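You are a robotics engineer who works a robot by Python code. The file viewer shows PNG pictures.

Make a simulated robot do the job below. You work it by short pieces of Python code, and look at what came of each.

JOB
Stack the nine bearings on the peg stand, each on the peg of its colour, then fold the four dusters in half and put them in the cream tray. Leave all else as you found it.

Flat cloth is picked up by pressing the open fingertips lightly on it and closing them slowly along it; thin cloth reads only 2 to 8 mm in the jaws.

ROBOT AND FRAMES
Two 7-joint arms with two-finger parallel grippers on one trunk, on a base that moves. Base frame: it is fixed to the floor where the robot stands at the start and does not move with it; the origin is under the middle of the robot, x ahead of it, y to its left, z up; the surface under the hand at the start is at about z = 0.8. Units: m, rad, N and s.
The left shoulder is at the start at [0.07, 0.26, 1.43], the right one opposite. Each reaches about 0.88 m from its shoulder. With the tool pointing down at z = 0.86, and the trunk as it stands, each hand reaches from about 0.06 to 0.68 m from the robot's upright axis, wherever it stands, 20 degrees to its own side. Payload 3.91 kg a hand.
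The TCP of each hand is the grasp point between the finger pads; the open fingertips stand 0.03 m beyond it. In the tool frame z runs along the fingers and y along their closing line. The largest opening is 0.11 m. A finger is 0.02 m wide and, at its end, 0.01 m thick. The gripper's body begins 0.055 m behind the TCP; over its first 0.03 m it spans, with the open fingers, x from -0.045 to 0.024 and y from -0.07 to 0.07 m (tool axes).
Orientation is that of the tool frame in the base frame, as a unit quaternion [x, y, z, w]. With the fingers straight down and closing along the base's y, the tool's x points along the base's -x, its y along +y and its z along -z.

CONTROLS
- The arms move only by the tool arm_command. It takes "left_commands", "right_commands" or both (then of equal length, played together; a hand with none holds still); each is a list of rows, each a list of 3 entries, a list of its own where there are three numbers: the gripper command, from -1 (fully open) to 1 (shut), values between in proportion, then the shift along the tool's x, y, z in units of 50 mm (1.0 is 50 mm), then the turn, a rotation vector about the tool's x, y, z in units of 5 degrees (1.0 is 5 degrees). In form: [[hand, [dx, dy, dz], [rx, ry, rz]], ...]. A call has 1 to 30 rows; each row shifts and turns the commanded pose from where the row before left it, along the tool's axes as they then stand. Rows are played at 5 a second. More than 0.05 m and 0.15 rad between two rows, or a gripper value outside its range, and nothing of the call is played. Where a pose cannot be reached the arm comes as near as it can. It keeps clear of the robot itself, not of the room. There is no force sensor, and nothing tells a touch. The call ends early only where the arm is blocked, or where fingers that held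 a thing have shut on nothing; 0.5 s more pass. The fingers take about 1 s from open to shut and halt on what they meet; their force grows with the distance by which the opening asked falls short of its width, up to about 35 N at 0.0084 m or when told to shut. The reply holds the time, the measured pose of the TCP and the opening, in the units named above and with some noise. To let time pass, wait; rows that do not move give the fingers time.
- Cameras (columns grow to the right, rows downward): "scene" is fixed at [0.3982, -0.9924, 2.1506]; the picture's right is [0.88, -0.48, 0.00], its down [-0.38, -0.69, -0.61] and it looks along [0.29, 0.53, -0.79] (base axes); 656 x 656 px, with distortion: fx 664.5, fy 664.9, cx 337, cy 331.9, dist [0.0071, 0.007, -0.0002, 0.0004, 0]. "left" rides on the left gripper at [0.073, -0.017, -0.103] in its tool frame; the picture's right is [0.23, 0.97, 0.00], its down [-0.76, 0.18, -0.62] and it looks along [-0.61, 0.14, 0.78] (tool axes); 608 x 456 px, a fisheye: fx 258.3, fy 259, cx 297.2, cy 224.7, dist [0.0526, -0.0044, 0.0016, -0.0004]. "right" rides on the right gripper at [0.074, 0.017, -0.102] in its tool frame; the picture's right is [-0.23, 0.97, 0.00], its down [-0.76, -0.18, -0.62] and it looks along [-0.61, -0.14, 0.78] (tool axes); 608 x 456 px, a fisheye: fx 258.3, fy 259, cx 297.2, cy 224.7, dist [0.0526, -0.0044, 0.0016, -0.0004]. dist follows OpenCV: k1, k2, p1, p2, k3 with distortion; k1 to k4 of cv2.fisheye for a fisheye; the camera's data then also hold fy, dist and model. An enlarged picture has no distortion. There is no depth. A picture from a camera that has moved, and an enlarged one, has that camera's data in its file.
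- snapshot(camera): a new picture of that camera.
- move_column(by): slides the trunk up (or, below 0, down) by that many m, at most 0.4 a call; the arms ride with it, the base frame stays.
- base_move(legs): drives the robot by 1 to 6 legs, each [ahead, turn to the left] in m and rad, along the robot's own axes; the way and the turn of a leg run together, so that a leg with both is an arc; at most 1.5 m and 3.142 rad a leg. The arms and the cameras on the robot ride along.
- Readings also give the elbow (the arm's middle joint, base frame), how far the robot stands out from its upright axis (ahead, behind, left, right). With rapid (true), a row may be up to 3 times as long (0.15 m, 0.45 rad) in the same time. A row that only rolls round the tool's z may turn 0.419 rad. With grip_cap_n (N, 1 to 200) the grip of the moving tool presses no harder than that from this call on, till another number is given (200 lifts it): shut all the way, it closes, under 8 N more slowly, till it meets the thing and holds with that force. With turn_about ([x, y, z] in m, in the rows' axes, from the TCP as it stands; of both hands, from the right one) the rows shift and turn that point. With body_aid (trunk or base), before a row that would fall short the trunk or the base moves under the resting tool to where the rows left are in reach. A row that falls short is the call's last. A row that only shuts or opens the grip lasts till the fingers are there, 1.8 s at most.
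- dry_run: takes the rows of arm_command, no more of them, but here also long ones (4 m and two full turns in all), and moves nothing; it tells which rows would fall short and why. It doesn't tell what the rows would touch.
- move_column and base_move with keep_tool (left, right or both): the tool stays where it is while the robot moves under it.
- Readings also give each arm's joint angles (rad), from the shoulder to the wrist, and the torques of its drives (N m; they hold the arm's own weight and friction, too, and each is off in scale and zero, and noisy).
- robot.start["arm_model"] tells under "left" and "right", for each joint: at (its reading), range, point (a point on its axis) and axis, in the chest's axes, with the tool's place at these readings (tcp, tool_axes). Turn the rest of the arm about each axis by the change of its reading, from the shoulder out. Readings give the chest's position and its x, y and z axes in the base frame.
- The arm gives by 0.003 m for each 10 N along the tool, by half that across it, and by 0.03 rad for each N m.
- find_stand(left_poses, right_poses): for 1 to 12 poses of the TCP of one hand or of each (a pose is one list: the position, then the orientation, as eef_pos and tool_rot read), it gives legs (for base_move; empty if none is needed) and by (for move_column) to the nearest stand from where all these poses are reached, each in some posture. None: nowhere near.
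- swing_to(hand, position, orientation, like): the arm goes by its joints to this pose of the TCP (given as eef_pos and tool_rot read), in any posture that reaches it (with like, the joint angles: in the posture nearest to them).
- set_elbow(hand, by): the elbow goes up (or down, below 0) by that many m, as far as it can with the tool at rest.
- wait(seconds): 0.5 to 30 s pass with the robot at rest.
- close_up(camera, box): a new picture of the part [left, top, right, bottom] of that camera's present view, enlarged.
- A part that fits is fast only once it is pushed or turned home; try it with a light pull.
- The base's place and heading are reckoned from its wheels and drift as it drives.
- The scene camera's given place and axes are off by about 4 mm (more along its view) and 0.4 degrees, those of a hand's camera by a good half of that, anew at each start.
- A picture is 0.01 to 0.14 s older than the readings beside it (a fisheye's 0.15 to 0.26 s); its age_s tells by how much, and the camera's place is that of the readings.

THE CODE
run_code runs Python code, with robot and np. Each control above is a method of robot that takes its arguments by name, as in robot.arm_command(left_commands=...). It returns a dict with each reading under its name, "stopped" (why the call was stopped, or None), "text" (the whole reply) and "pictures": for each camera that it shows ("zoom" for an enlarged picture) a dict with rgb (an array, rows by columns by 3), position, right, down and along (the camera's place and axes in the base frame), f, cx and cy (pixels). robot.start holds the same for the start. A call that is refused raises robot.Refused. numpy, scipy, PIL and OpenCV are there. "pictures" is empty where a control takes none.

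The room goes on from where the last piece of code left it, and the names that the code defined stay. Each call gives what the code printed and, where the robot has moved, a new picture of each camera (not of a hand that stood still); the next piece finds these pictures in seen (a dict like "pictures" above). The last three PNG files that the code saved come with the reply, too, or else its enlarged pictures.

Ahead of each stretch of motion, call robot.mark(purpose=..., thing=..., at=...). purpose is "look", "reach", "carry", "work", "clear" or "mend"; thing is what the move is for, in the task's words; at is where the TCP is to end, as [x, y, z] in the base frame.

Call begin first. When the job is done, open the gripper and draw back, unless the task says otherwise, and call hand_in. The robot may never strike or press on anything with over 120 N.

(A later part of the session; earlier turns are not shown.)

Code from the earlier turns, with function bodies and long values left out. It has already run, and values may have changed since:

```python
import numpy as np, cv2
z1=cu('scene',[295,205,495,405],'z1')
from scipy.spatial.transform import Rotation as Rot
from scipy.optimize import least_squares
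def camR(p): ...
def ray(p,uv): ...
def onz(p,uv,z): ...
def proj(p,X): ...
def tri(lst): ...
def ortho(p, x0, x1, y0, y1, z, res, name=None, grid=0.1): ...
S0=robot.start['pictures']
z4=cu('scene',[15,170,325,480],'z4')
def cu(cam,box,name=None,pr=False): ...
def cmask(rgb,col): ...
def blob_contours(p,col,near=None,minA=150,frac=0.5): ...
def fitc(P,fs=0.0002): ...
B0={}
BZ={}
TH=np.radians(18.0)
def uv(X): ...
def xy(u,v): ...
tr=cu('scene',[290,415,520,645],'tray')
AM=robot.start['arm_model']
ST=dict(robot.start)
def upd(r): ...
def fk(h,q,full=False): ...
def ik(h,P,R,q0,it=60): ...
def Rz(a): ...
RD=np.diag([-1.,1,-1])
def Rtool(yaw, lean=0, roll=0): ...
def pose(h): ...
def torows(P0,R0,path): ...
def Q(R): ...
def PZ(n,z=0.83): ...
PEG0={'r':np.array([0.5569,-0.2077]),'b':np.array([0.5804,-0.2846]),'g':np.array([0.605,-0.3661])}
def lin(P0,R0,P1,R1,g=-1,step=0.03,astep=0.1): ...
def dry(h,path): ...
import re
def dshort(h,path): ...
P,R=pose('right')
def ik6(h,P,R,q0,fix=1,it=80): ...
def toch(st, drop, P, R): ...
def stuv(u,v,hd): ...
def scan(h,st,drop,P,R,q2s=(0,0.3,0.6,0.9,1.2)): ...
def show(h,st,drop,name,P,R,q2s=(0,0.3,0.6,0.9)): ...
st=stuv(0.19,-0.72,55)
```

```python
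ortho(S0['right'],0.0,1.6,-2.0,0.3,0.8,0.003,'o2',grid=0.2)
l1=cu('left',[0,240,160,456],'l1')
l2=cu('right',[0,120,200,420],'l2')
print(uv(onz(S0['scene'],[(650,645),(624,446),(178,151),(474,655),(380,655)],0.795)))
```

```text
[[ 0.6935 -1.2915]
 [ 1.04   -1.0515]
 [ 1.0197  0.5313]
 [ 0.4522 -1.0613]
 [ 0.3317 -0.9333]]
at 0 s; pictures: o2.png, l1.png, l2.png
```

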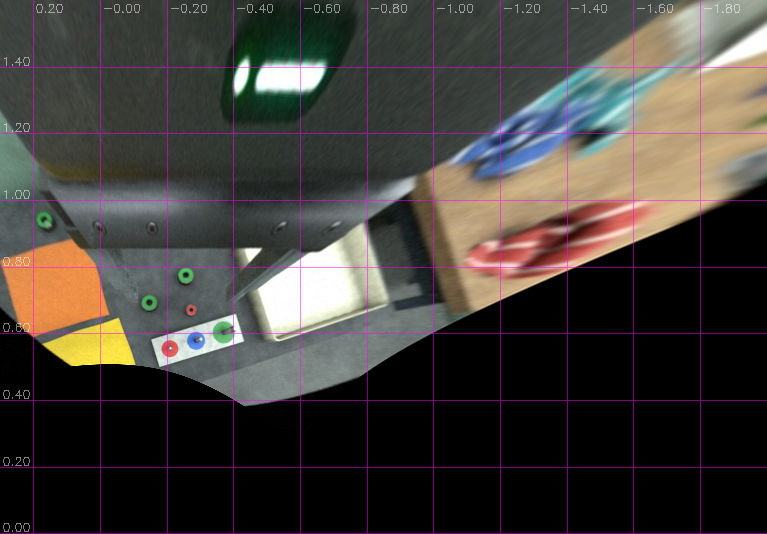

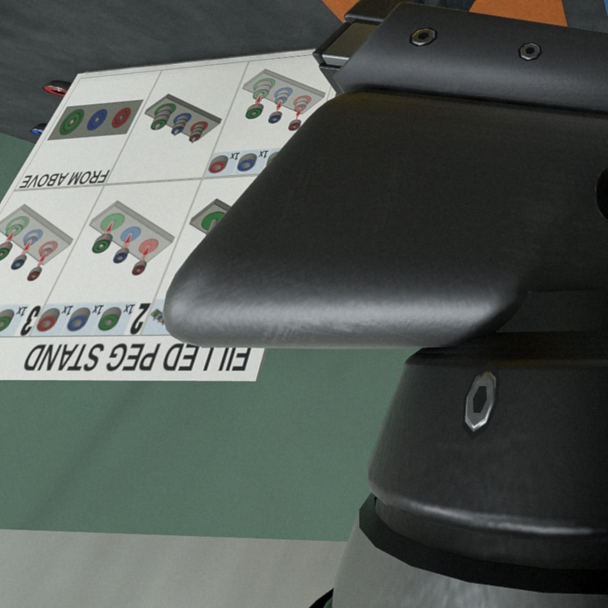

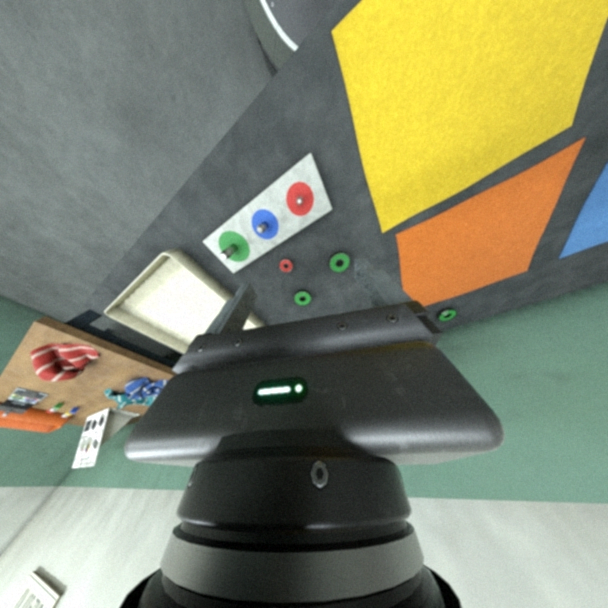

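```python
X,e=tri([(l1,(257,381)),(z1,(144,18))]); print('card TL',X,e,uv(X))
X,e=tri([(l1,(77,74)),(z1,(457,651))]); print('card BR',X,e,uv(X))
print('card BL',uv(onz(z1,(24,362),0.795)))
L0=S0['left']
for n,a,b in [('white FR',(312,273),(231,111)),('white FL',(191,169),(489,108)),('blue NR',(319,251),(260,135)),('blue NL',(192,153),(500,126)),('or NL',(342,270),(217,144)),('ye FL',(337,292),(189,122))]:
    X,e=tri([(z4,a),(L0,b)]); print(n,X,np.round(e,4),uv(X))
print('tray',uv(onz(tr,[(297,22),(629,277),(359,612),(20,299)],0.835)))
def track(h,st,drop,q,path):
    out=[]
    for P,R,g in path:
        Pc,Rc=toch(st,drop,P,R); q,e=ik(h,Pc,Rc,q); out.append((q.copy(),e,fk(h,q,True)[2][3]))
    return out
def RF(hd,lean=np.radians(20)):
    # flipped hand: camera on the far side; hd: heading of the lean, in degrees from the table normal
    return Rtool(TH+np.radians(hd)+np.pi,-lean)
print(RF(-18))
def best(h,st,drop,P,R,n=40):
    Pc,Rc=toch(st,drop,P,R); rg=np.array(AM[h]['range']); res=[]
    rs=np.random.RandomState(0)
    for i in range(n):
        q0=np.array([rs.uniform(-.5,1),rs.uniform(-.2,.9),rs.uniform(-1,1),rs.uniform(.5,2),rs.uniform(-1,1),-1.4,rs.uniform(-3,3)])
        q,e=ik(h,Pc,Rc,q0)
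        if e<1e-3: res.append((np.minimum(q-rg[:,0],rg[:,1]-q).min(),q,fk(h,q,True)[2][3]))
    res.sort(key=lambda t:-t[0])
    return Pc,res
def sb(h,st,drop,name,P,R,k=2):
    Pc,res=best(h,st,drop,P,R,16)
    print(name,Pc.round(2),len(res),' | '.join('m%.2f %s el%s'%(m,np.array2string(q,precision=2),el.round(2)) for m,q,el in res[:k]))
s1=stuv(0.075,-0.27,-75); s2=stuv(0.19,-0.70,45)
for hd in (-25,25): sb('left',s1,0,'g3',PZ('g3',0.827),RF(hd))
for hd in (-90,-40,0): sb('left',s1,0,'pegg',np.r_[PEG0['g'],0.93],RF(hd))
for n,hd in (('r3',-25),('b3',-40),('b2',-45),('r2',-15),('g1',40),('g2',30)): sb('right',s2,0,n,PZ(n,0.827),RF(hd))
for c in 'rg': sb('right',s2,0,c,np.r_[PEG0[c],0.93],RF(40))
```

```text
card TL [0.9871 0.0691 1.0616] [0.005409167192428128, 0.005409167192428082] [ 0.9601 -0.2393]
card BR [ 1.0008 -0.379   0.8034] [0.00454663168709776, 0.004546631687097835] [ 0.8347 -0.6698]
card BL [ 0.8102 -0.2496]
white FR [0.5483 0.2455 0.7934] [0.0023 0.0023] [0.5973 0.064 ]
white FL [0.4666 0.5467 0.7501] [0.0021 0.0021] [0.6127 0.3757]
blue NR [0.5687 0.278  0.7919] [0.0021 0.0021] [0.6267 0.0886]
blue NL [0.4796 0.6041 0.7246] [0.0008 0.0008] [0.6428 0.4264]
or NL [0.5849 0.234  0.7925] [0.0039 0.0039] [0.6285 0.0418]
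ye FL [0.566  0.2019 0.7925] [0.0032 0.0032] [0.6007 0.0172]
tray [[ 0.7102 -0.6449]
 [ 0.7134 -0.9567]
 [ 0.4021 -0.9579]
 [ 0.3998 -0.6467]]
[[ 0.9397 -0.      0.342 ]
 [-0.     -1.     -0.    ]
 [ 0.342   0.     -0.9397]]
g3 [ 0.09  0.87 -0.6 ] 0 
g3 [ 0.09  0.87 -0.6 ] 13 m0.25 [ 0.03  0.78  1.32  0.28 -0.03 -0.73 -2.74] el[ 0.08  0.55 -0.25] | m0.25 [ 0.15  1.03 -1.9   0.28  0.01  0.42  0.38] el[ 0.09  0.57 -0.22]
pegg [ 0.36  0.31 -0.5 ] 8 m0.30 [ 0.03  0.78 -0.47  2.08 -1.17 -0.97 -1.49] el[ 0.11  0.52 -0.28] | m0.23 [-0.17 -0.17  0.17  2.1   0.9  -1.6   1.76] el[ 0.04  0.2  -0.37]
pegg [ 0.36  0.31 -0.5 ] 11 m0.41 [-0.24  0.27 -0.09  2.11 -0.43 -1.59 -1.91] el[ 0.01  0.36 -0.36] | m0.40 [-0.24  0.28 -0.11  2.11 -0.4  -1.59 -1.93] el[ 0.01  0.36 -0.36]
pegg [ 0.36  0.31 -0.5 ] 10 m0.15 [-0.09  0.36 -0.34  2.03 -0.16 -1.86 -1.29] el[ 0.07  0.38 -0.36] | m0.15 [-0.1   0.34 -0.32  2.03 -0.2  -1.86 -1.28] el[ 0.06  0.38 -0.36]
r3 [ 0.48 -0.65 -0.6 ] 16 m0.71 [ 0.35  0.51  0.21  0.75 -0.22 -0.99 -2.07] el[ 0.21 -0.45 -0.3 ] | m0.71 [ 0.35  0.51  0.2   0.74 -0.22 -0.98 -2.07] el[ 0.21 -0.45 -0.3 ]
b3 [ 0.4  -0.72 -0.6 ] 16 m0.71 [ 0.25  0.56  0.41  0.75 -0.2  -1.01 -2.01] el[ 0.17 -0.47 -0.3 ] | m0.71 [ 0.25  0.57  0.4   0.75 -0.21 -1.01 -2.  ] el[ 0.17 -0.47 -0.3 ]
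b2 [ 0.26 -0.63 -0.6 ] 16 m0.84 [-0.29  0.47  0.49  1.42 -0.58 -1.17 -1.38] el[ 0.   -0.44 -0.32] | m0.82 [-0.28  0.42  0.54  1.43 -0.51 -1.19 -1.5 ] el[ 0.   -0.43 -0.33]
r2 [ 0.45 -0.5  -0.6 ] 16 m0.88 [ 0.1   0.55 -0.12  1.3  -0.57 -1.13 -1.43] el[ 0.13 -0.45 -0.32] | m0.86 [ 0.09  0.53 -0.08  1.31 -0.54 -1.14 -1.49] el[ 0.13 -0.45 -0.32]
g1 [ 0.54 -0.05 -0.6 ] 14 m0.48 [ 0.73  0.08 -1.31  0.96 -0.66 -0.91 -1.23] el[ 0.33 -0.26 -0.28] | m0.48 [ 0.64  0.08 -1.13  0.99 -0.55 -1.01 -1.48] el[ 0.31 -0.26 -0.3 ]
g2 [ 0.49 -0.17 -0.6 ] 15 m0.76 [ 0.42  0.36 -0.95  1.39 -0.58 -1.16 -1.4 ] el[ 0.23 -0.37 -0.32] | m0.75 [ 0.56  0.39 -1.17  1.37 -0.72 -1.07 -1.09] el[ 0.27 -0.38 -0.3 ]
r [ 0.43  0.04 -0.5 ] 9 m0.38 [ 0.36 -0.02 -0.99  1.56 -0.38 -1.62 -1.69] el[ 0.22 -0.23 -0.35] | m0.37 [ 0.36 -0.03 -0.97  1.56 -0.43 -1.62 -1.66] el[ 0.22 -0.22 -0.35]
g [ 0.31 -0.08 -0.5 ] 9 m0.30 [ 0.14  0.33 -1.07  2.05 -0.34 -1.71 -1.62] el[ 0.14 -0.36 -0.36] | m0.30 [ 0.11  0.3  -1.01  2.05 -0.45 -1.71 -1.58] el[ 0.13 -0.35 -0.36]
at 0 s; pictures: none, as the robot has not moved
```

```python
def S2R(s): return Rot.from_rotvec([s[5],-s[4],0]).as_matrix()@Rz(s[3])@RD
def R2S(P,R,g,yref=0):
    z=R[:,2]; L=np.arccos(np.clip(-z[2],-1,1)); hxy=z[:2]/max(np.linalg.norm(z[:2]),1e-9); l=hxy*L
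    R0=Rot.from_rotvec([l[1],-l[0],0]).as_matrix().T@R@RD.T
    y=np.arctan2(R0[1,0],R0[0,0]); y=yref+(y-yref+np.pi)%(2*np.pi)-np.pi
    return np.r_[P,y,l,g]
def G(w): return 1-2*w/0.11
LEAN=np.radians(20)
def SF(P,hd,g,side,lean=LEAN):
    a=TH+np.radians(hd); return np.r_[P,a+side*np.pi,lean*np.cos(a),lean*np.sin(a),g]
def UV(u,v,z): return np.r_[xy(u,v),z]
GC={'left':-1.,'right':-1.}
def cur(h,yref): 
    P,R=pose(h); return R2S(P,R,GC[h],yref)
def dense(way,blend):
    way=[np.array(w,float) for w in way]; pts=[way[0]]
    if np.ndim(blend)==0: blend=[blend]*len(way)
    def seg(a,b): return [a+(b-a)*t for t in np.linspace(0,1,40)[1:]]
    for i in range(1,len(way)-1):
        a,b,c=way[i-1],way[i],way[i+1]
        la=np.linalg.norm((b-a)[:3]); lc=np.linalg.norm((c-b)[:3])
        fa=min(0.5 if i>1 else 0.9,blend[i]/max(la,1e-6)); fc=min(0.5 if i<len(way)-2 else 0.9,blend[i]/max(lc,1e-6))
        p=b+(a-b)*fa; q=b+(c-b)*fc
        pts+=seg(pts[-1],p)
        pts+=[(1-t)**2*p+2*t*(1-t)*b+t*t*q for t in np.linspace(0,1,40)[1:]]
    pts+=seg(pts[-1],way[-1])
    return np.array(pts)
def cost(D,step,astep):
    d=np.diff(D,axis=0)
    ang=np.sqrt(d[:,3]**2+d[:,4]**2+d[:,5]**2)*1.08
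    return np.r_[0,np.cumsum(np.maximum(np.linalg.norm(d[:,:3],axis=1)/step,ang/astep)+1e-9)]
def prof(n,ein=True,eout=True):
    w=np.ones(n)
    if n>=4:
        if ein: w[0]=0.45; w[1]=0.8
        if eout: w[-1]=0.35; w[-2]=0.7
    return w
def nrows(c,ein=True,eout=True):
    n=1
    while prof(n,ein,eout).sum()<c: n+=1
    return n
def plan(way,blend=0.05,step=0.042,astep=0.14,n=None,ein=True,eout=True):
    D=dense(way,blend); c=cost(D,step,astep)
    if n is None: n=nrows(c[-1],ein,eout)
    w=np.cumsum(prof(n,ein,eout)); t=w/w[-1]*c[-1]
    return np.stack([np.interp(t,c,D[:,k]) for k in range(7)],1)
def topath(Ss): return [(s[:3],S2R(s),float(np.clip(s[6],-1,1))) for s in Ss]
def brief(r):
    print('t',r['t'],'stopped',r['stopped'],[k for k in r if 'short' in k and print(k,r[k])])
    for h in('left','right'):
        print(h,np.array(ST[h+'_eef_pos']),'w',ST[h+'_grip_width'],'q',np.array(ST[h+'_joint angles']),'el',ST[h+'_elbow'])
    print('base',ST['robot x, y, heading'],'chest',ST['chest position'])
def mk(paths):
    kw={}
    for h,Ss in paths.items():
        P,R=pose(h); kw[h+'_commands']=torows(P,R,topath(Ss))
    return kw
def check(**paths):
    kw=mk(paths); n=len(list(kw.values())[0])
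    t=robot.dry_run(**{k:v[:30] for k,v in kw.items()})['text']
    print(n,'rows:',t[:400]); return t.startswith('every row') or 'fall short' not in t
def go(cap=None,quiet=False,**paths):
    n=len(list(paths.values())[0]); k=int(np.ceil(n/30)); m=int(np.ceil(n/k))
    for i in range(0,n,m):
        kw=mk({h:S[i:i+m] for h,S in paths.items()})
        if cap: kw['grip_cap_n']=cap
        r=upd(robot.arm_command(**kw))
        for h,S in paths.items(): GC[h]=float(np.clip(S[min(i+m,n)-1][6],-1,1))
        if r['stopped'] or 'short' in r['text']: print(r['text']); break
    if not quiet: brief(r)
    return r
def simq(h,Ss,st=None,q=None):
    st=ST['robot x, y, heading'] if st is None else st
    o=track(h,st,1.43-ST['chest position'][2],ST[h+'_joint angles'] if q is None else q,topath(Ss))
    qs=np.array([a[0] for a in o]); print(h,'maxerr %.4f'%max(a[1] for a in o),'\n min',qs.min(0).round(2),'\n max',qs.max(0).round(2),'\n end',qs[-1].round(2),'elbow',o[-1][2].round(2))
    return qs
robot.mark(purpose='reach',thing='green bearing',at=list(map(float,PZ('g3',0.83))))
r=upd(robot.base_move(legs=[[0.228,-0.908]])); print(r['text'])
```

```text
t: 3.2
left_eef_pos: [0.7811, -0.3225, 0.9454]
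left_tool_rot: [0.43, 0.903, 0.0, -0.001]
left_grip_width: 0.1101
left_joint angles: [0.417, 0.002, 0.257, 1.388, -0.429, -1.817, 0.18]
left_joint torques: [17.9, 2.65, -0.16, 7.15, -0.1, 0.12, -0.08]
left_elbow: [0.5581, -0.116, 1.096]
right_eef_pos: [0.4149, -0.708, 1.0204]
right_tool_rot: [0.43, 0.903, 0.0, 0.0]
right_grip_width: 0.1101
right_joint angles: [0.635, -0.086, 0.087, 1.25, -0.38, -1.901, 0.342]
right_joint torques: [18.98, -2.43, -1.65, 5.55, -0.06, 0.1, -0.24]
right_elbow: [0.214, -0.484, 1.145]
trunk travel left (down, up): [-0.94, 0.0]
robot x, y, heading: [0.192, -0.0961, -0.883]
stands out: [0.67, 0.28, 0.38, 0.32]
chest position: [0.1916, -0.0926, 1.4299]
chest axes: [[0.6309, -0.7758, -0.0007], [0.7758, 0.6309, 0.0004], [0.0002, -0.0008, 1.0]]
at 3 s; pictures: scene, right, left
```

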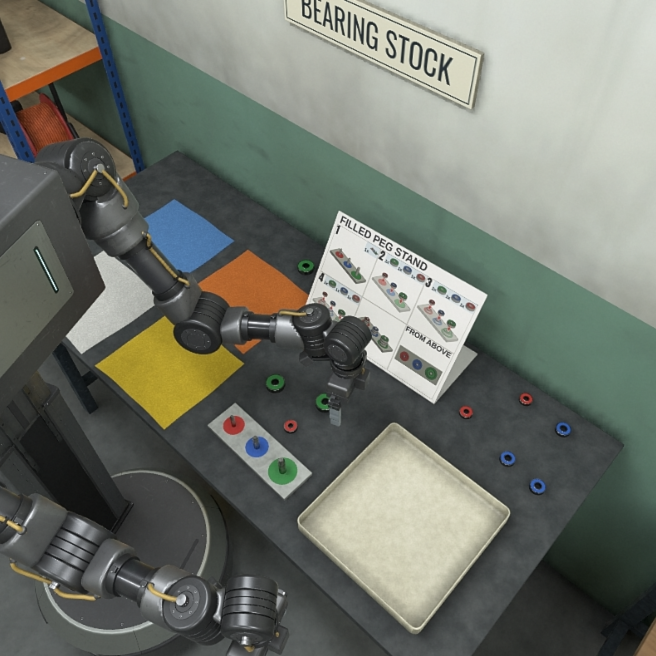

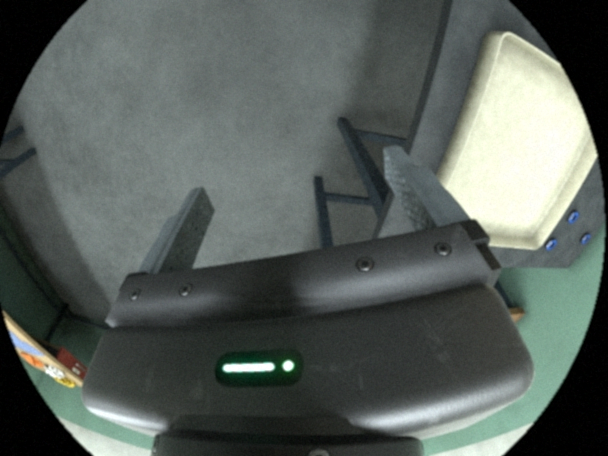

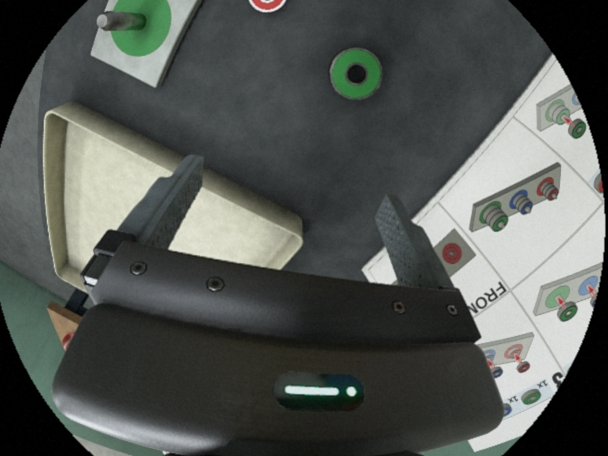

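```python
S1=dict(seen)
print('legs',uv(onz(S1['right'],[(342,120),(318,178)],0.0)))
print('edge',uv(onz(S1['right'],[(452,0),(435,80),(412,145)],0.795)))
print('left leg',uv(onz(S1['scene'],(92,410),0.0)))
ye1=cu('scene',[80,230,330,440],'ye1')
col1=cu('scene',[0,300,250,656],'col1')
lg2=cu('left',[316,34,396,114],'lg2')
o,h=blob_contours(lg2,'g',(304,304,200))[0]
for z in (0.805,0.809,0.813): print(z,fitc(onz(lg2,o,z)),fitc(onz(BZ['g2'],blob_contours(BZ['g2'],'g',(328,328,120))[0][0],z)))
lp=cu('left',[80,0,200,100])
o,h=blob_contours(lp,'g',(304,200,200))[0]
for z in (0.803,0.807): print(z,fitc(onz(lp,o,z)))
```

```text
legs [[ 0.4045 -1.0049]
 [ 0.3517 -1.3086]]
edge [[ 0.3375 -0.621 ]
 [ 0.3436 -0.7275]
 [ 0.3413 -0.8223]]
left leg [0.3825 0.4818]
0.805 (array([ 0.7722, -0.2478,  0.0218]), np.float64(2.7648086756659057e-05)) (array([ 0.7731, -0.2532,  0.0212]), np.float64(3.590201412186425e-05))
0.809 (array([ 0.7714, -0.2483,  0.0214]), np.float64(2.7200911396060845e-05)) (array([ 0.772 , -0.2554,  0.0211]), np.float64(3.5791828946238335e-05))
0.813 (array([ 0.7706, -0.2488,  0.021 ]), np.float64(2.6749690313958296e-05)) (array([ 0.7709, -0.2576,  0.021 ]), np.float64(3.568166784573626e-05))
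0.803 (array([ 0.6018, -0.3649,  0.0334]), np.float64(5.8270231389944555e-05))
0.807 (array([ 0.6037, -0.3634,  0.0328]), np.float64(5.7301229995629366e-05))
at 3 s; pictures: ye1.png, col1.png, lg2.png
```

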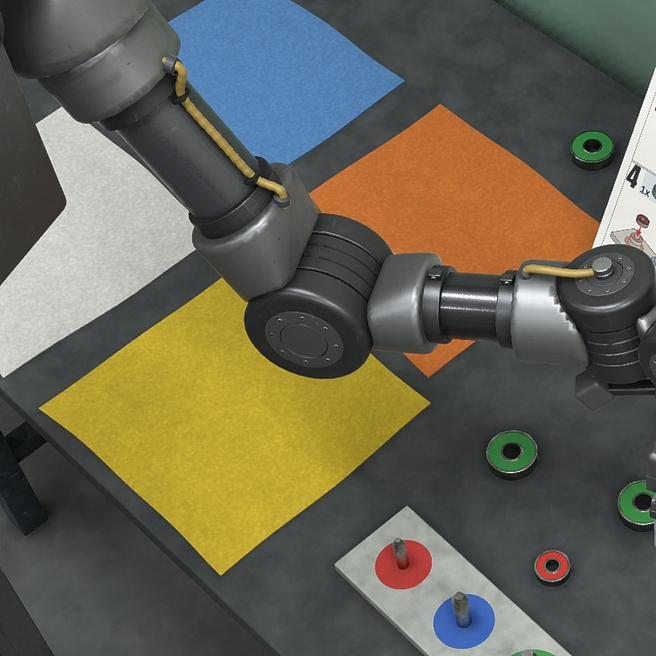

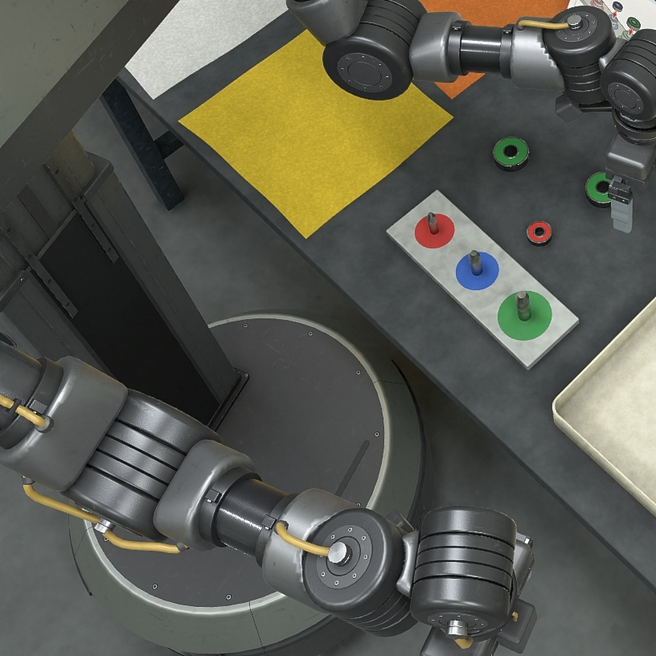

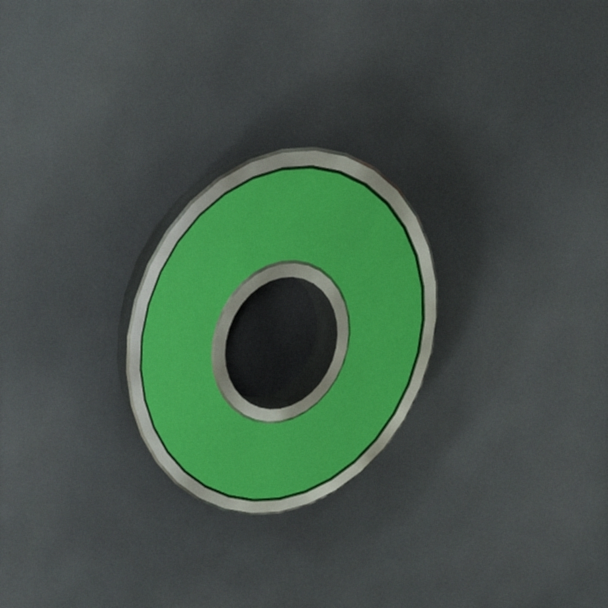

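```python
zt=0.799
RS={'g':0.0211,'r':0.01355,'b':0.01505}; OD={'g':0.047,'r':0.032,'b':0.035}; BH={'g':0.014,'r':0.010,'b':0.011}
def base(): return np.array(ST['robot x, y, heading'])
def RB(x,y,z):
    b=base(); return np.r_[b[:2]+Rz(b[2])[:2,:2]@np.array([x,y]),z]
def hdv(hd): a=TH+np.radians(hd); return np.array([np.cos(a),np.sin(a),0])
hb=np.degrees(base()[2]-TH); print('heading',hb,'uv',uv(base()[:2]))
g3=np.r_[B0['g3']+np.array([-0.001,0.005]),0]
sL=cur('left',base()[2])
eL=SF(g3-0.006*hdv(-60)+[0,0,0.885],-60,G(0.075),+1)
def mix(a,b,f,P):
    s=a+(b-a)*f; s[:3]=P; return s
wL=[sL,mix(sL,eL,0.62,UV(0.66,-0.2,0.94)),mix(sL,eL,0.9,UV(0.79,-0.10,0.92)),eL]
sR=cur('right',base()[2])
eR=SF(RB(0.32,-0.13,0.95),hb-5,G(0.06),+1)
m=mix(sR,eR,0.0,RB(0.56,-0.2,0.975)); m[4:6]=eR[4:6]*0.6; m[6]=-0.8
wR=[sR,m,eR]
pL=plan(wL,0.12); pR=plan(wR,0.05); n=max(len(pL),len(pR)); print(len(pL),len(pR))
pL=plan(wL,0.12,n=n); pR=plan(wR,0.05,n=n)
simq('left',pL); simq('right',pR)
check(left=pL,right=pR)
```

```text
heading -68.59217331005169 uv [ 0.1529 -0.1507]
28 27
left maxerr 0.0001 
 min [-0.1  -0.25  0.27  1.11 -0.41 -1.85  0.21] 
 max [ 0.44  0.4   1.54  2.14  0.68 -1.43  1.07] 
 end [ 0.44  0.4   1.54  1.11  0.66 -1.43  1.07] elbow [ 0.21  0.44 -0.3 ]
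right maxerr 0.0002 
 min [-0.21 -0.19 -0.09  1.36 -1.44 -1.88 -1.62] 
 max [ 0.55 -0.08  0.07  2.14 -0.39 -1.75  0.37] 
 end [-0.21 -0.13 -0.09  2.14 -1.44 -1.77 -1.62] elbow [ 0.02 -0.21 -0.37]
28 rows: every row is in reach
at 3 s; pictures: scene
```

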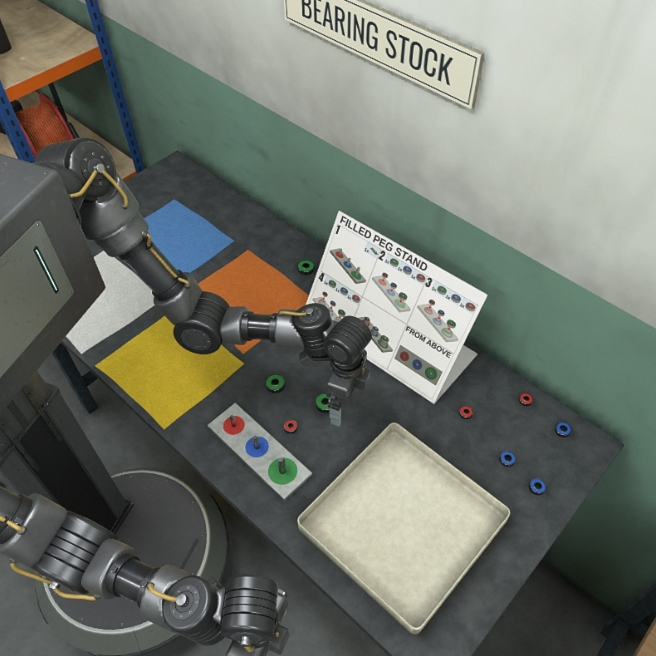

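```python
robot.mark(purpose='reach',thing='green bearing',at=list(map(float,eL[:3])))
r=go(left=pL,right=pR)
print('target',eL[:3],eR[:3])
```

```text
t 9.3 stopped None []
left [0.928  0.1691 0.8858] w 0.0768 q [ 0.468  0.414  1.553  1.089  0.787 -1.403  0.948] el [0.673, 0.015, 1.132]
right [ 0.2944 -0.4254  0.95  ] w 0.0602 q [-0.185 -0.002 -0.244  2.15  -1.194 -1.735 -1.663] el [0.014, -0.274, 1.052]
base [0.192, -0.0961, -0.883] chest [0.1916, -0.0915, 1.4296]
target [0.9278 0.1682 0.885 ] [ 0.2947 -0.4259  0.95  ]
at 9 s; pictures: scene, right, left
```

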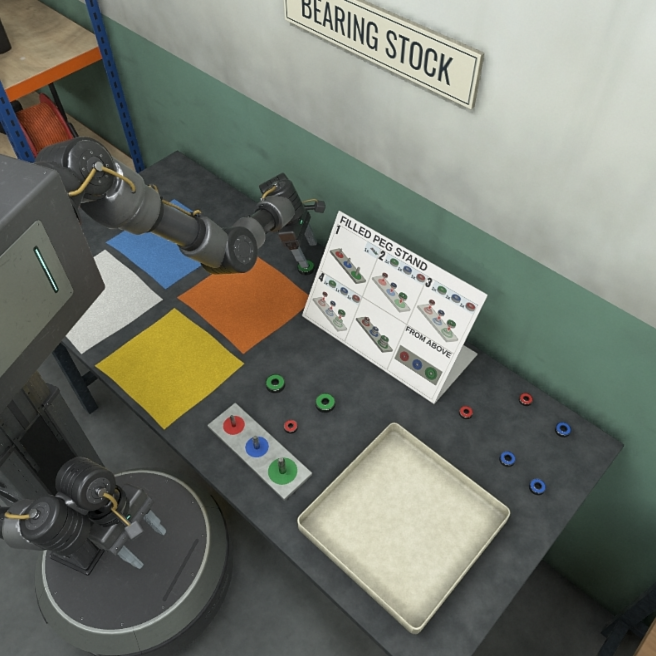

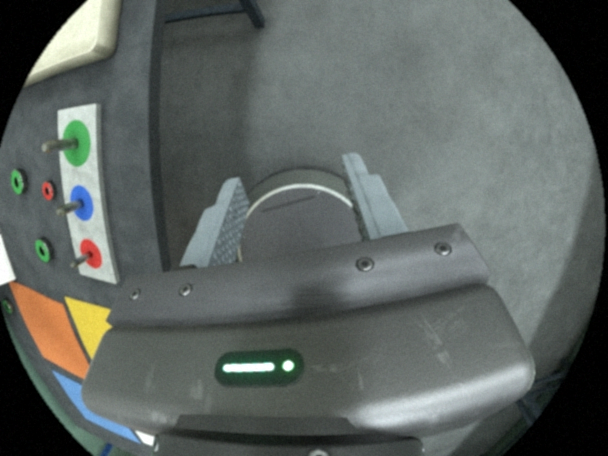

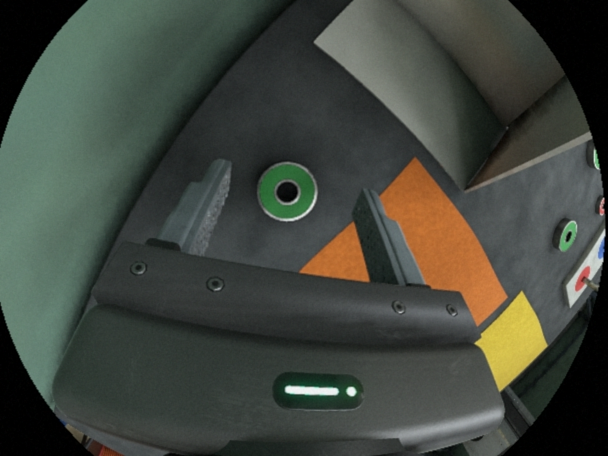

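```python
OBS=[]
S2=dict(seen)
cl2=cu('scene',[85,235,325,440],'cl2')
def zoomat(cam,X,half,name=None):
    p0=robot.snapshot(camera=cam)['pictures'][cam]
    c=proj(p0,X); H,W=p0['rgb'].shape[:2]
    b=[max(c[0]-half,0),max(c[1]-half,0),min(c[0]+half,W),min(c[1]+half,H)]
    return cu(cam,b,name)
def fit3(p,c,R,z0):
    d=ray(p,c); o=np.array(p['position'])
    P0=onz(p,c,z0); c0,_=fitc(P0)
    def f(q):
        P=o+d*((q[2]-o[2])/d[:,2])[:,None]
        return np.linalg.norm(P[:,:2]-q[:2],axis=1)-R
    s=least_squares(f,[c0[0],c0[1],z0],loss='cauchy',f_scale=0.0001,x_scale=0.001)
    r=f(s.x); return s.x,np.median(abs(r)),np.mean(abs(r)<0.0002)
def meas(cam,col,X,R=None,half=None,name=None,tag=None):
    R=R or RS[col]
    p0=robot.snapshot(camera=cam)['pictures'][cam]
    if half is None: half=max(40,1.6*p0['f']*R/np.linalg.norm(X-p0['position']))
    p=zoomat(cam,X,half,name)
    c=proj(p,X); o,h=blob_contours(p,col,(c[0],c[1],200))[0]
    X1,e,inl=fit3(p,o[::2],R,X[2]); c2,_=fitc(onz(p,o[::2],X[2]))
    print(cam,col,'free',X1,'res %.5f inl %.2f'%(e,inl),'| at z',X[2].round(4),c2)
    OBS.append(dict(cam=cam,col=col,tag=tag,p=p,o=o,h=h,pose=pose(cam) if cam!='scene' else None,X=X1,R=R,base=base()))
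    return X1,c2
X,c=meas('left','g',np.r_[g3[:2],0.812],name='m1',tag='g3')
lf=cu('left',[170,120,430,300],'lf')
print(pose('left')[1]-S2R(eL))
```

```text
left g free [0.925  0.1736 0.812 ] res 0.00003 inl 1.00 | at z 0.812 [0.9251 0.1736 0.0211]
[[ 0.0008  0.0002 -0.0019]
 [-0.0003 -0.0001  0.0013]
 [-0.0023  0.0004 -0.0008]]
at 9 s; pictures: cl2.png, m1.png, lf.png
```

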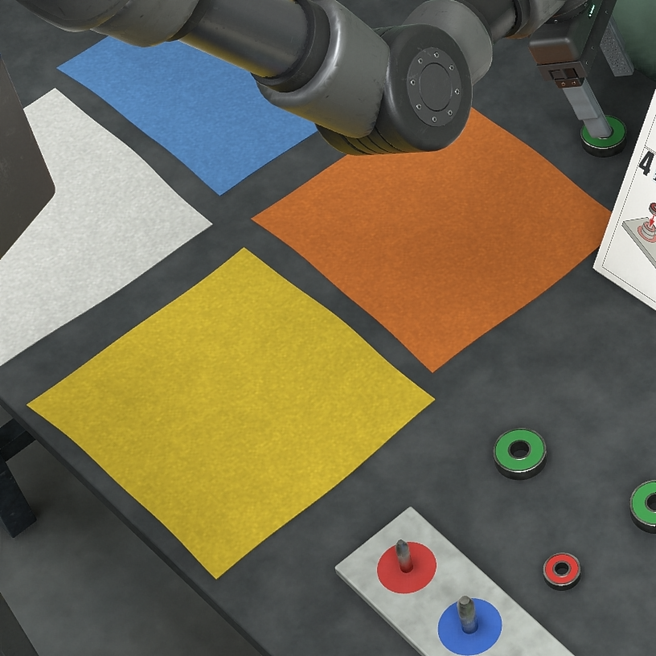

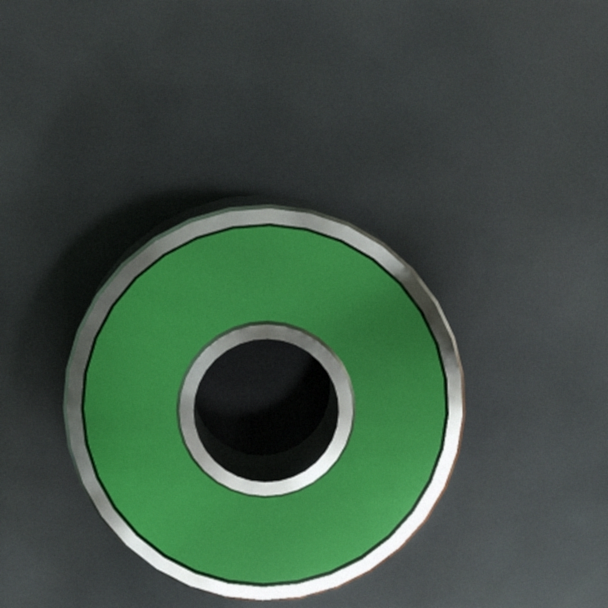

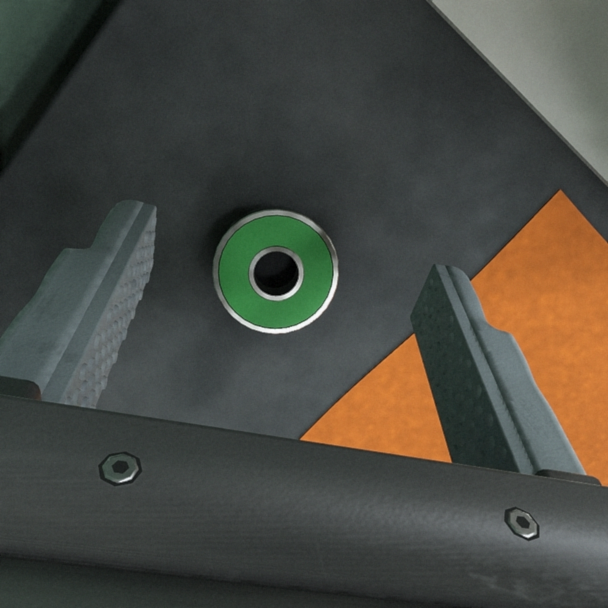

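```python
def grip(h,g,cap=None):
    kw={h+'_commands':[[float(g),[0,0,0],[0,0,0]]]}
    if cap: kw['grip_cap_n']=cap
    r=upd(robot.arm_command(**kw)); GC[h]=g
    if r['stopped']: print(r['text'])
    return r
Xg3=X.copy()
s0=cur('left',eL[3]); gL=SF(np.r_[X[:2],0.8325]-0.006*hdv(-60),-60,G(0.068),+1)
m=gL.copy(); m[2]=0.862
p=plan([s0,m,gL],0.012,step=0.016)
if check(left=p):
    robot.mark(purpose='reach',thing='green bearing',at=list(map(float,gL[:3])))
    go(left=p); print(gL[:3])
    X,c=meas('left','g',Xg3,tag='g3')
    r=grip('left',1,cap=20); brief(r)
    X,c=meas('left','g',X,name='m1',tag='g3held')
    P,R=pose('left'); print('in tool',R.T@(X-P))
```

```text
6 rows: every row is in reach
t 11.0 stopped None []
left [0.9205 0.1772 0.8317] w 0.0688 q [ 0.478  0.457  1.758  0.894  0.613 -1.208  0.955] el [0.68, 0.028, 1.138]
right [ 0.2947 -0.4253  0.9499] w 0.0602 q [-0.185 -0.002 -0.244  2.15  -1.194 -1.735 -1.663] el [0.015, -0.274, 1.052]
base [0.192, -0.0961, -0.883] chest [0.1916, -0.0916, 1.4296]
[0.9206 0.1776 0.8325]
Traceback (most recent call last):
  File "code17", line 15, in <module>
    X,c=meas('left','g',Xg3,tag='g3')
        ~~~~^^^^^^^^^^^^^^^^^^^^^^^^^
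  File "code16", line 23, in meas
    c=proj(p,X); o,h=blob_contours(p,col,(c[0],c[1],200))[0]
                     ~~~~~~~~~~~~~^^^^^^^^^^^^^^^^^^^^^^^
  File "code4", line 13, in blob_contours
    hi=np.percentile(w[w>18],70)
IndexError: index -1 is out of bounds for axis 0 with size 0
at 11 s; pictures: scene, left, 075_zoom.png
```

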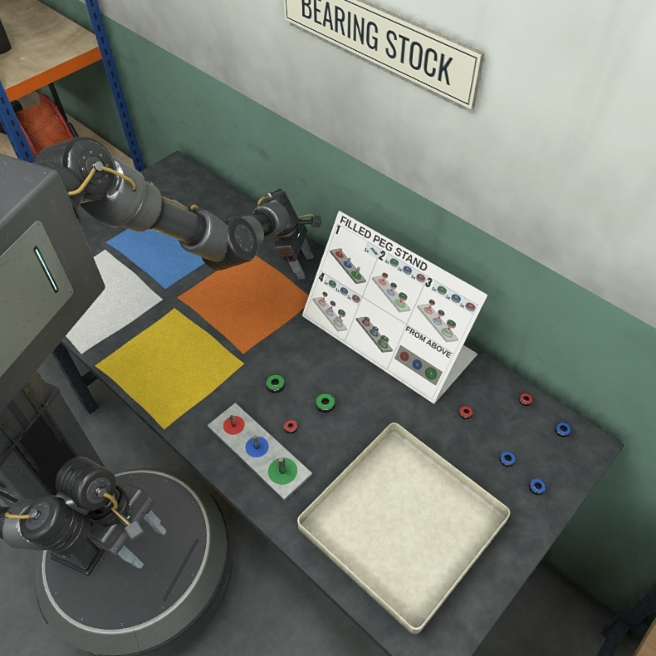

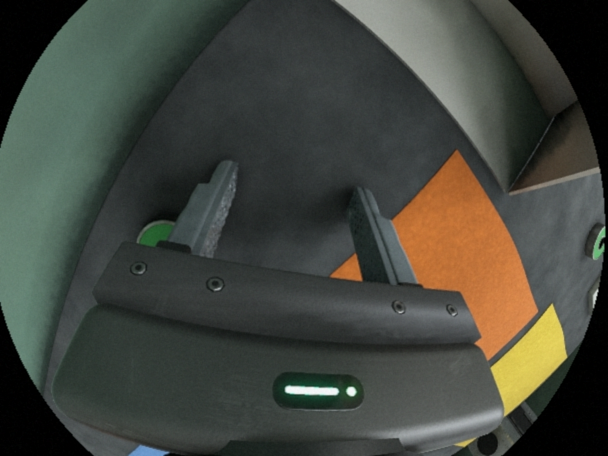

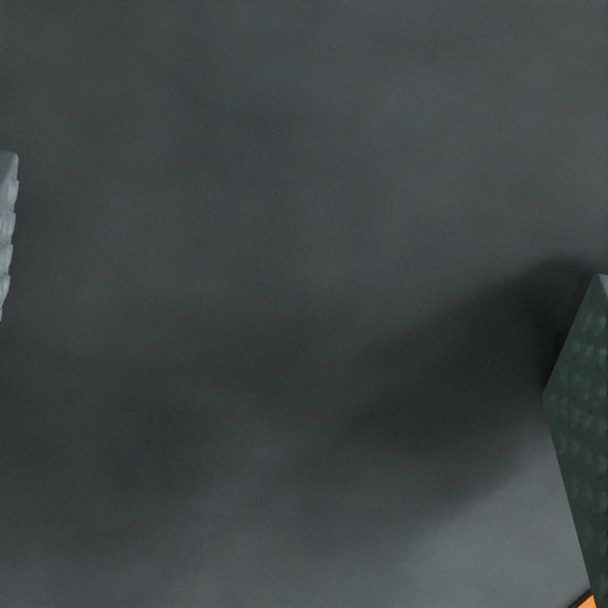

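```python
p=cu('left',[115,195,205,285],'m1')
o,h=blob_contours(p,'g',(270,270,200))[0]
P3=onz(p,o,0.812); print(P3.mean(0),P3.min(0),P3.max(0))
best_=None
rs=np.random.RandomState(1)
def ransac_c(P,R,tol=0.0003,n=600):
    P=P[:,:2]; b=(0,None)
    for _ in range(n):
        a,c=P[rs.randint(len(P),size=2)]; d=np.linalg.norm(a-c)
        if d<0.3*R or d>2*R: continue
        mid=(a+c)/2; hh=np.sqrt(R*R-d*d/4); nn=np.array([-(c-a)[1],(c-a)[0]])/d
        for s in(1,-1):
            C=mid+s*hh*nn; k=(abs(np.linalg.norm(P-C,axis=1)-R)<tol).sum()
            if k>b[0]: b=(k,C)
    return b[1],b[0]/len(P)
C,fr=ransac_c(P3,0.0211); print(C,fr,uv(C),'moved',np.linalg.norm(C-Xg3[:2]))
sc=cu('scene',[220,170,340,290],'m2')
print(proj(sc,np.r_[C,0.812]))
```

```text
[0.9483 0.2598 0.812 ] [0.9422 0.2458 0.812 ] [0.9539 0.2736 0.812 ]
[0.9327 0.2617] 0.5006561679790026 [ 0.968  -0.0393] moved 0.08842851152484936
[377.2954 386.4655]
at 11 s; pictures: m1.png, m2.png
```

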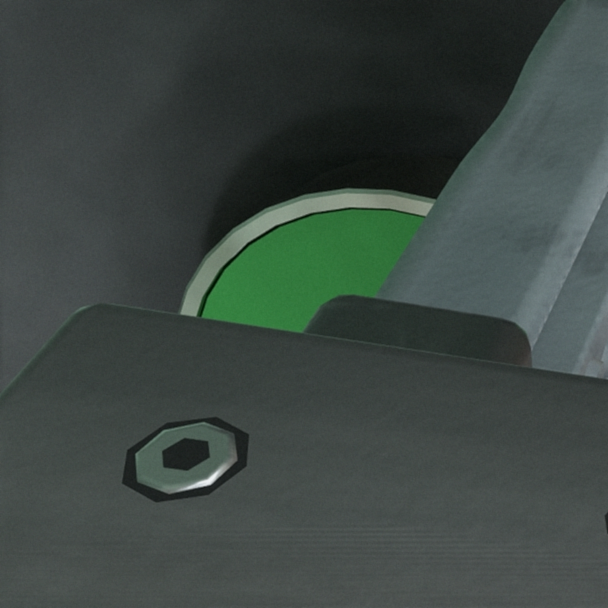

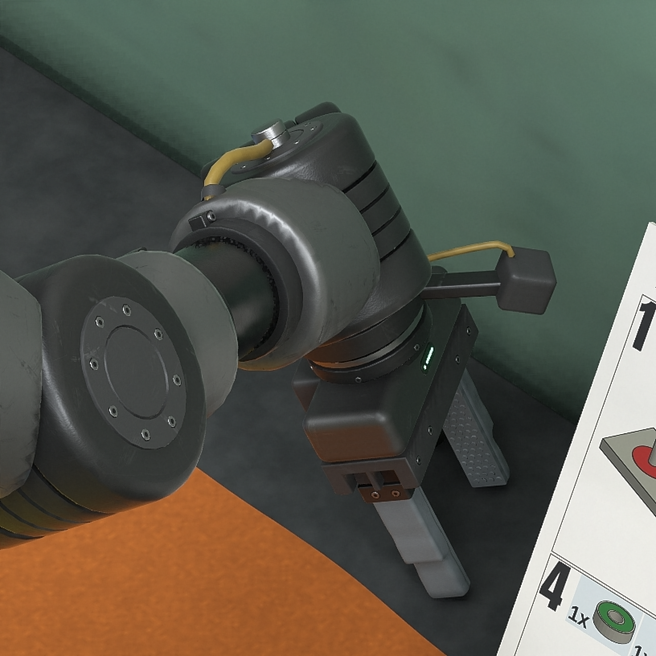

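```python
print('far edge',uv(onz(seen['left'],[(245,5),(170,80),(115,170),(80,260)],0.798)))
Xn=np.r_[C,0.812]
s0=cur('left',eL[3]); hL=SF(np.r_[C,0.865]-0.006*hdv(-45),-45,G(0.075),+1)
m=s0.copy(); m[2]=0.872; m2=hL.copy(); m2[2]=0.872
p=plan([s0,m,m2,hL],0.02,step=0.025)
simq('left',p)
t=hL.copy(); t[2]=0.8325
if check(left=np.vstack([p,plan([hL,t],step=0.015)])):
    robot.mark(purpose='mend',thing='green bearing',at=list(map(float,hL[:3])))
    go(left=p)
    X,c=meas('left','g',Xn,tag='g3b',name='m1')
```

```text
far edge [[ 1.0314 -0.1844]
 [ 1.035  -0.1219]
 [ 1.0324 -0.0546]
 [ 1.0263  0.0283]]
left maxerr 0.0000 
 min [ 0.43  0.44  1.66  0.82  0.64 -1.33  0.93] 
 max [ 0.48  0.61  1.86  1.01  0.74 -1.18  1.07] 
 end [ 0.43  0.61  1.86  0.82  0.65 -1.18  1.07] elbow [ 0.18  0.5  -0.27]
10 rows: every row is in reach
t 12.7 stopped None []
left [0.9268 0.2655 0.8657] w 0.073 q [ 0.435  0.606  1.861  0.843  0.661 -1.189  1.056] el [0.696, 0.08, 1.159]
right [ 0.2948 -0.4252  0.9499] w 0.0602 q [-0.185 -0.002 -0.244  2.15  -1.194 -1.735 -1.663] el [0.015, -0.274, 1.052]
base [0.192, -0.0961, -0.883] chest [0.1918, -0.0914, 1.4296]
left g free [0.9321 0.2649 0.8098] res 0.00003 inl 1.00 | at z 0.812 [0.9325 0.2649 0.0208]
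at 13 s; pictures: scene, left, m1.png
```

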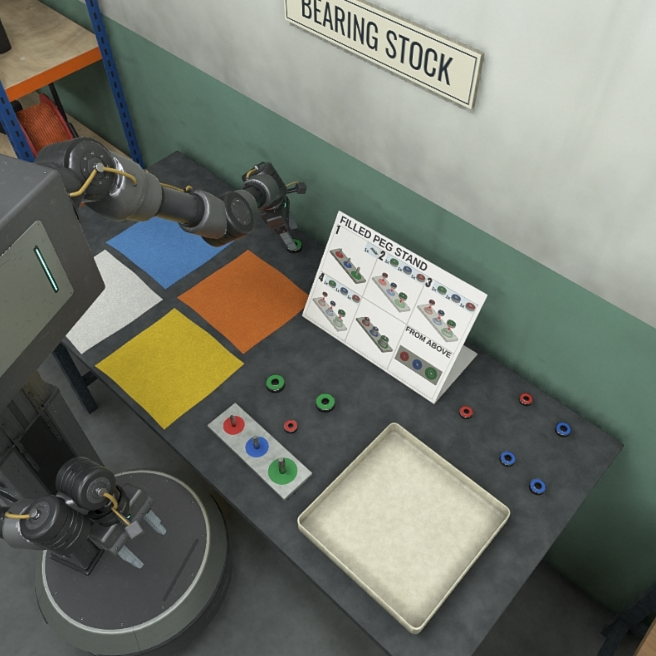

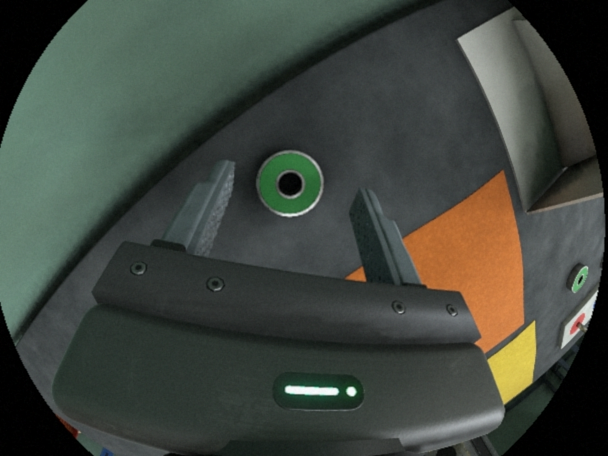

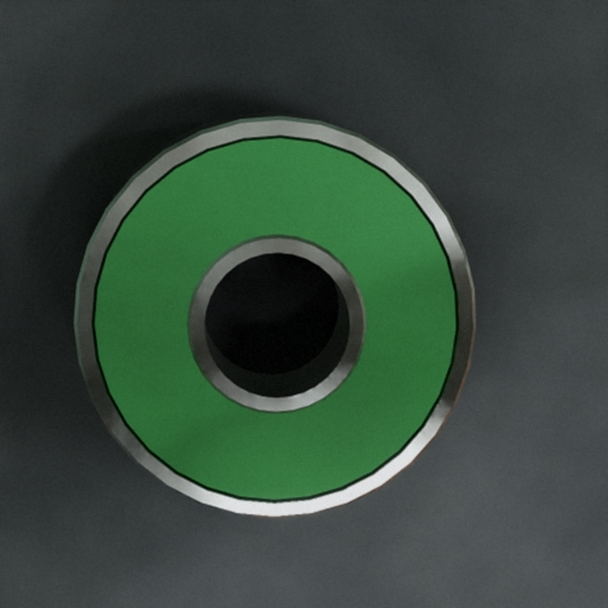

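```python
def refresh():
    r=robot.snapshot(camera='scene'); 
    return r
r=robot.snapshot(camera='left'); print([k for k in r]); 
X,c=meas('left','g',Xn,tag='g3b')
Xg3=X.copy()
s0=cur('left',hL[3]); gL=SF(np.r_[X[:2],0.832]-0.006*hdv(-45),-45,GC['left'],+1)
p=plan([s0,gL],step=0.012)
robot.mark(purpose='reach',thing='green bearing',at=list(map(float,gL[:3])))
go(left=p); print(gL[:3])
X,c=meas('left','g',Xg3,tag='g3b')
if np.linalg.norm(X[:2]-Xg3[:2])<0.003:
    r=grip('left',1,cap=20); brief(r)
    X,c=meas('left','g',X,name='m1',tag='g3held')
    P,R=pose('left'); print('in tool',R.T@(X-P))
```

```text
['stopped', 'text', 'taken', 'pictures']
left g free [0.9321 0.2649 0.8098] res 0.00003 inl 1.00 | at z 0.812 [0.9325 0.2649 0.0208]
t 13.8 stopped None []
left [0.9267 0.2672 0.8318] w 0.073 q [ 0.398  0.651  1.976  0.66   0.536 -1.044  1.121] el [0.695, 0.101, 1.163]
right [ 0.2947 -0.4251  0.9499] w 0.0602 q [-0.185 -0.002 -0.244  2.15  -1.194 -1.735 -1.663] el [0.015, -0.274, 1.052]
base [0.192, -0.0961, -0.883] chest [0.1916, -0.0913, 1.4296]
[0.9267 0.2676 0.832 ]
left g free [0.9332 0.263  0.8108] res 0.00003 inl 1.00 | at z 0.8098 [0.9329 0.263  0.0213]
t 15.5 stopped None []
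left [0.9268 0.2674 0.8316] w 0.0451 q [ 0.394  0.654  1.969  0.649  0.539 -1.038  1.126] el [0.695, 0.102, 1.164]
right [ 0.2946 -0.4254  0.9499] w 0.0602 q [-0.185 -0.002 -0.244  2.15  -1.194 -1.735 -1.663] el [0.015, -0.274, 1.052]
base [0.192, -0.0961, -0.883] chest [0.1915, -0.0916, 1.4296]
left g free [0.9333 0.2652 0.8114] res 0.00004 inl 0.82 | at z 0.8108 [0.9331 0.2652 0.0212]
in tool [-0.0005 -0.001   0.0213]
at 16 s; pictures: scene, left, m1.png
```

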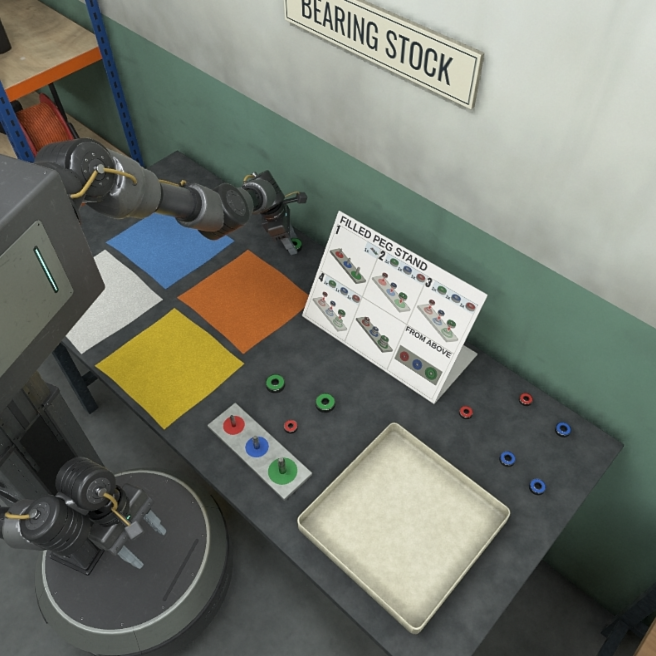

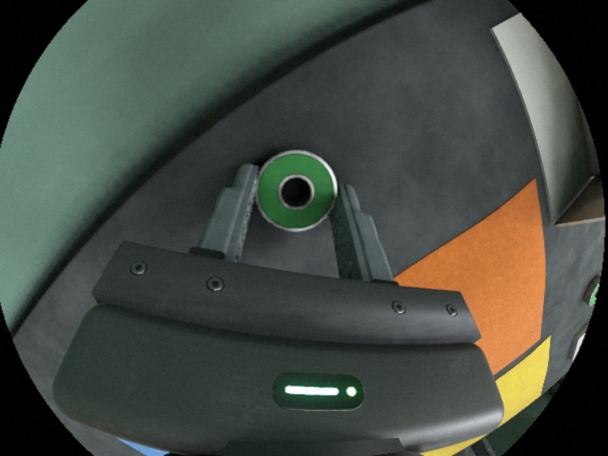

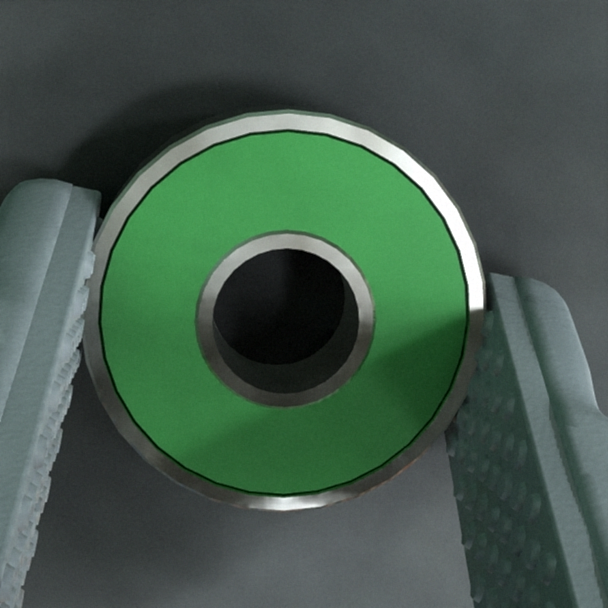

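```python
def still(p,k=1): return np.vstack([p]+[p[-1:]]*k)
def heldS(h,off,Xseal,hd,g,side=1):
    s=SF(np.zeros(3),hd,g,side); s[:3]=Xseal-S2R(s)@off; return s
offL=R.T@(X-P)
pg=np.array([0.6047,-0.3627])
s0=cur('left',gL[3]); e=heldS('left',offL,np.r_[pg,0.896],-100,1)
a=s0.copy(); a[2]=0.90
w=[s0,a,mix(s0,e,0.4,UV(0.72,-0.13,0.925)),mix(s0,e,0.95,e[:3]+UV(0.03,0.06,0.02)),e]
p=still(plan(w,[0,0.04,0.12,0.04,0]),2)
simq('left',p)
t=e.copy(); t[2]-=0.075
if check(left=p) and check(left=np.vstack([p[2::3],plan([e,t],step=0.02)])):
    robot.mark(purpose='carry',thing='green bearing',at=list(map(float,e[:3])))
    go(left=p); print(e[:3]); eL=e
    P,R=pose('left')
    X,c=meas('left','g',P+R@offL,name='m1',tag='g3held'); print('in tool',R.T@(X-P))
    m2=zoomat('left',X,130,'m2')
```

```text
left maxerr 0.0002 
 min [-0.2  -0.2  -0.18  0.74  0.61 -1.88  0.88] 
 max [ 0.44  0.64  1.91  2.14  1.15 -1.11  2.05] 
 end [ 0.03 -0.2  -0.17  1.77  0.7  -1.48  2.03] elbow [ 0.11  0.18 -0.37]
23 rows: left hand would fall short: row 20, 21 (row 20: the arm would meet the robot's body; short by 0.009 m and 0.0 rad; another posture of the arm reaches the last pose; with body_aid the robot looks for a place from which the rows are in reach)
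at 16 s; pictures: scene
```

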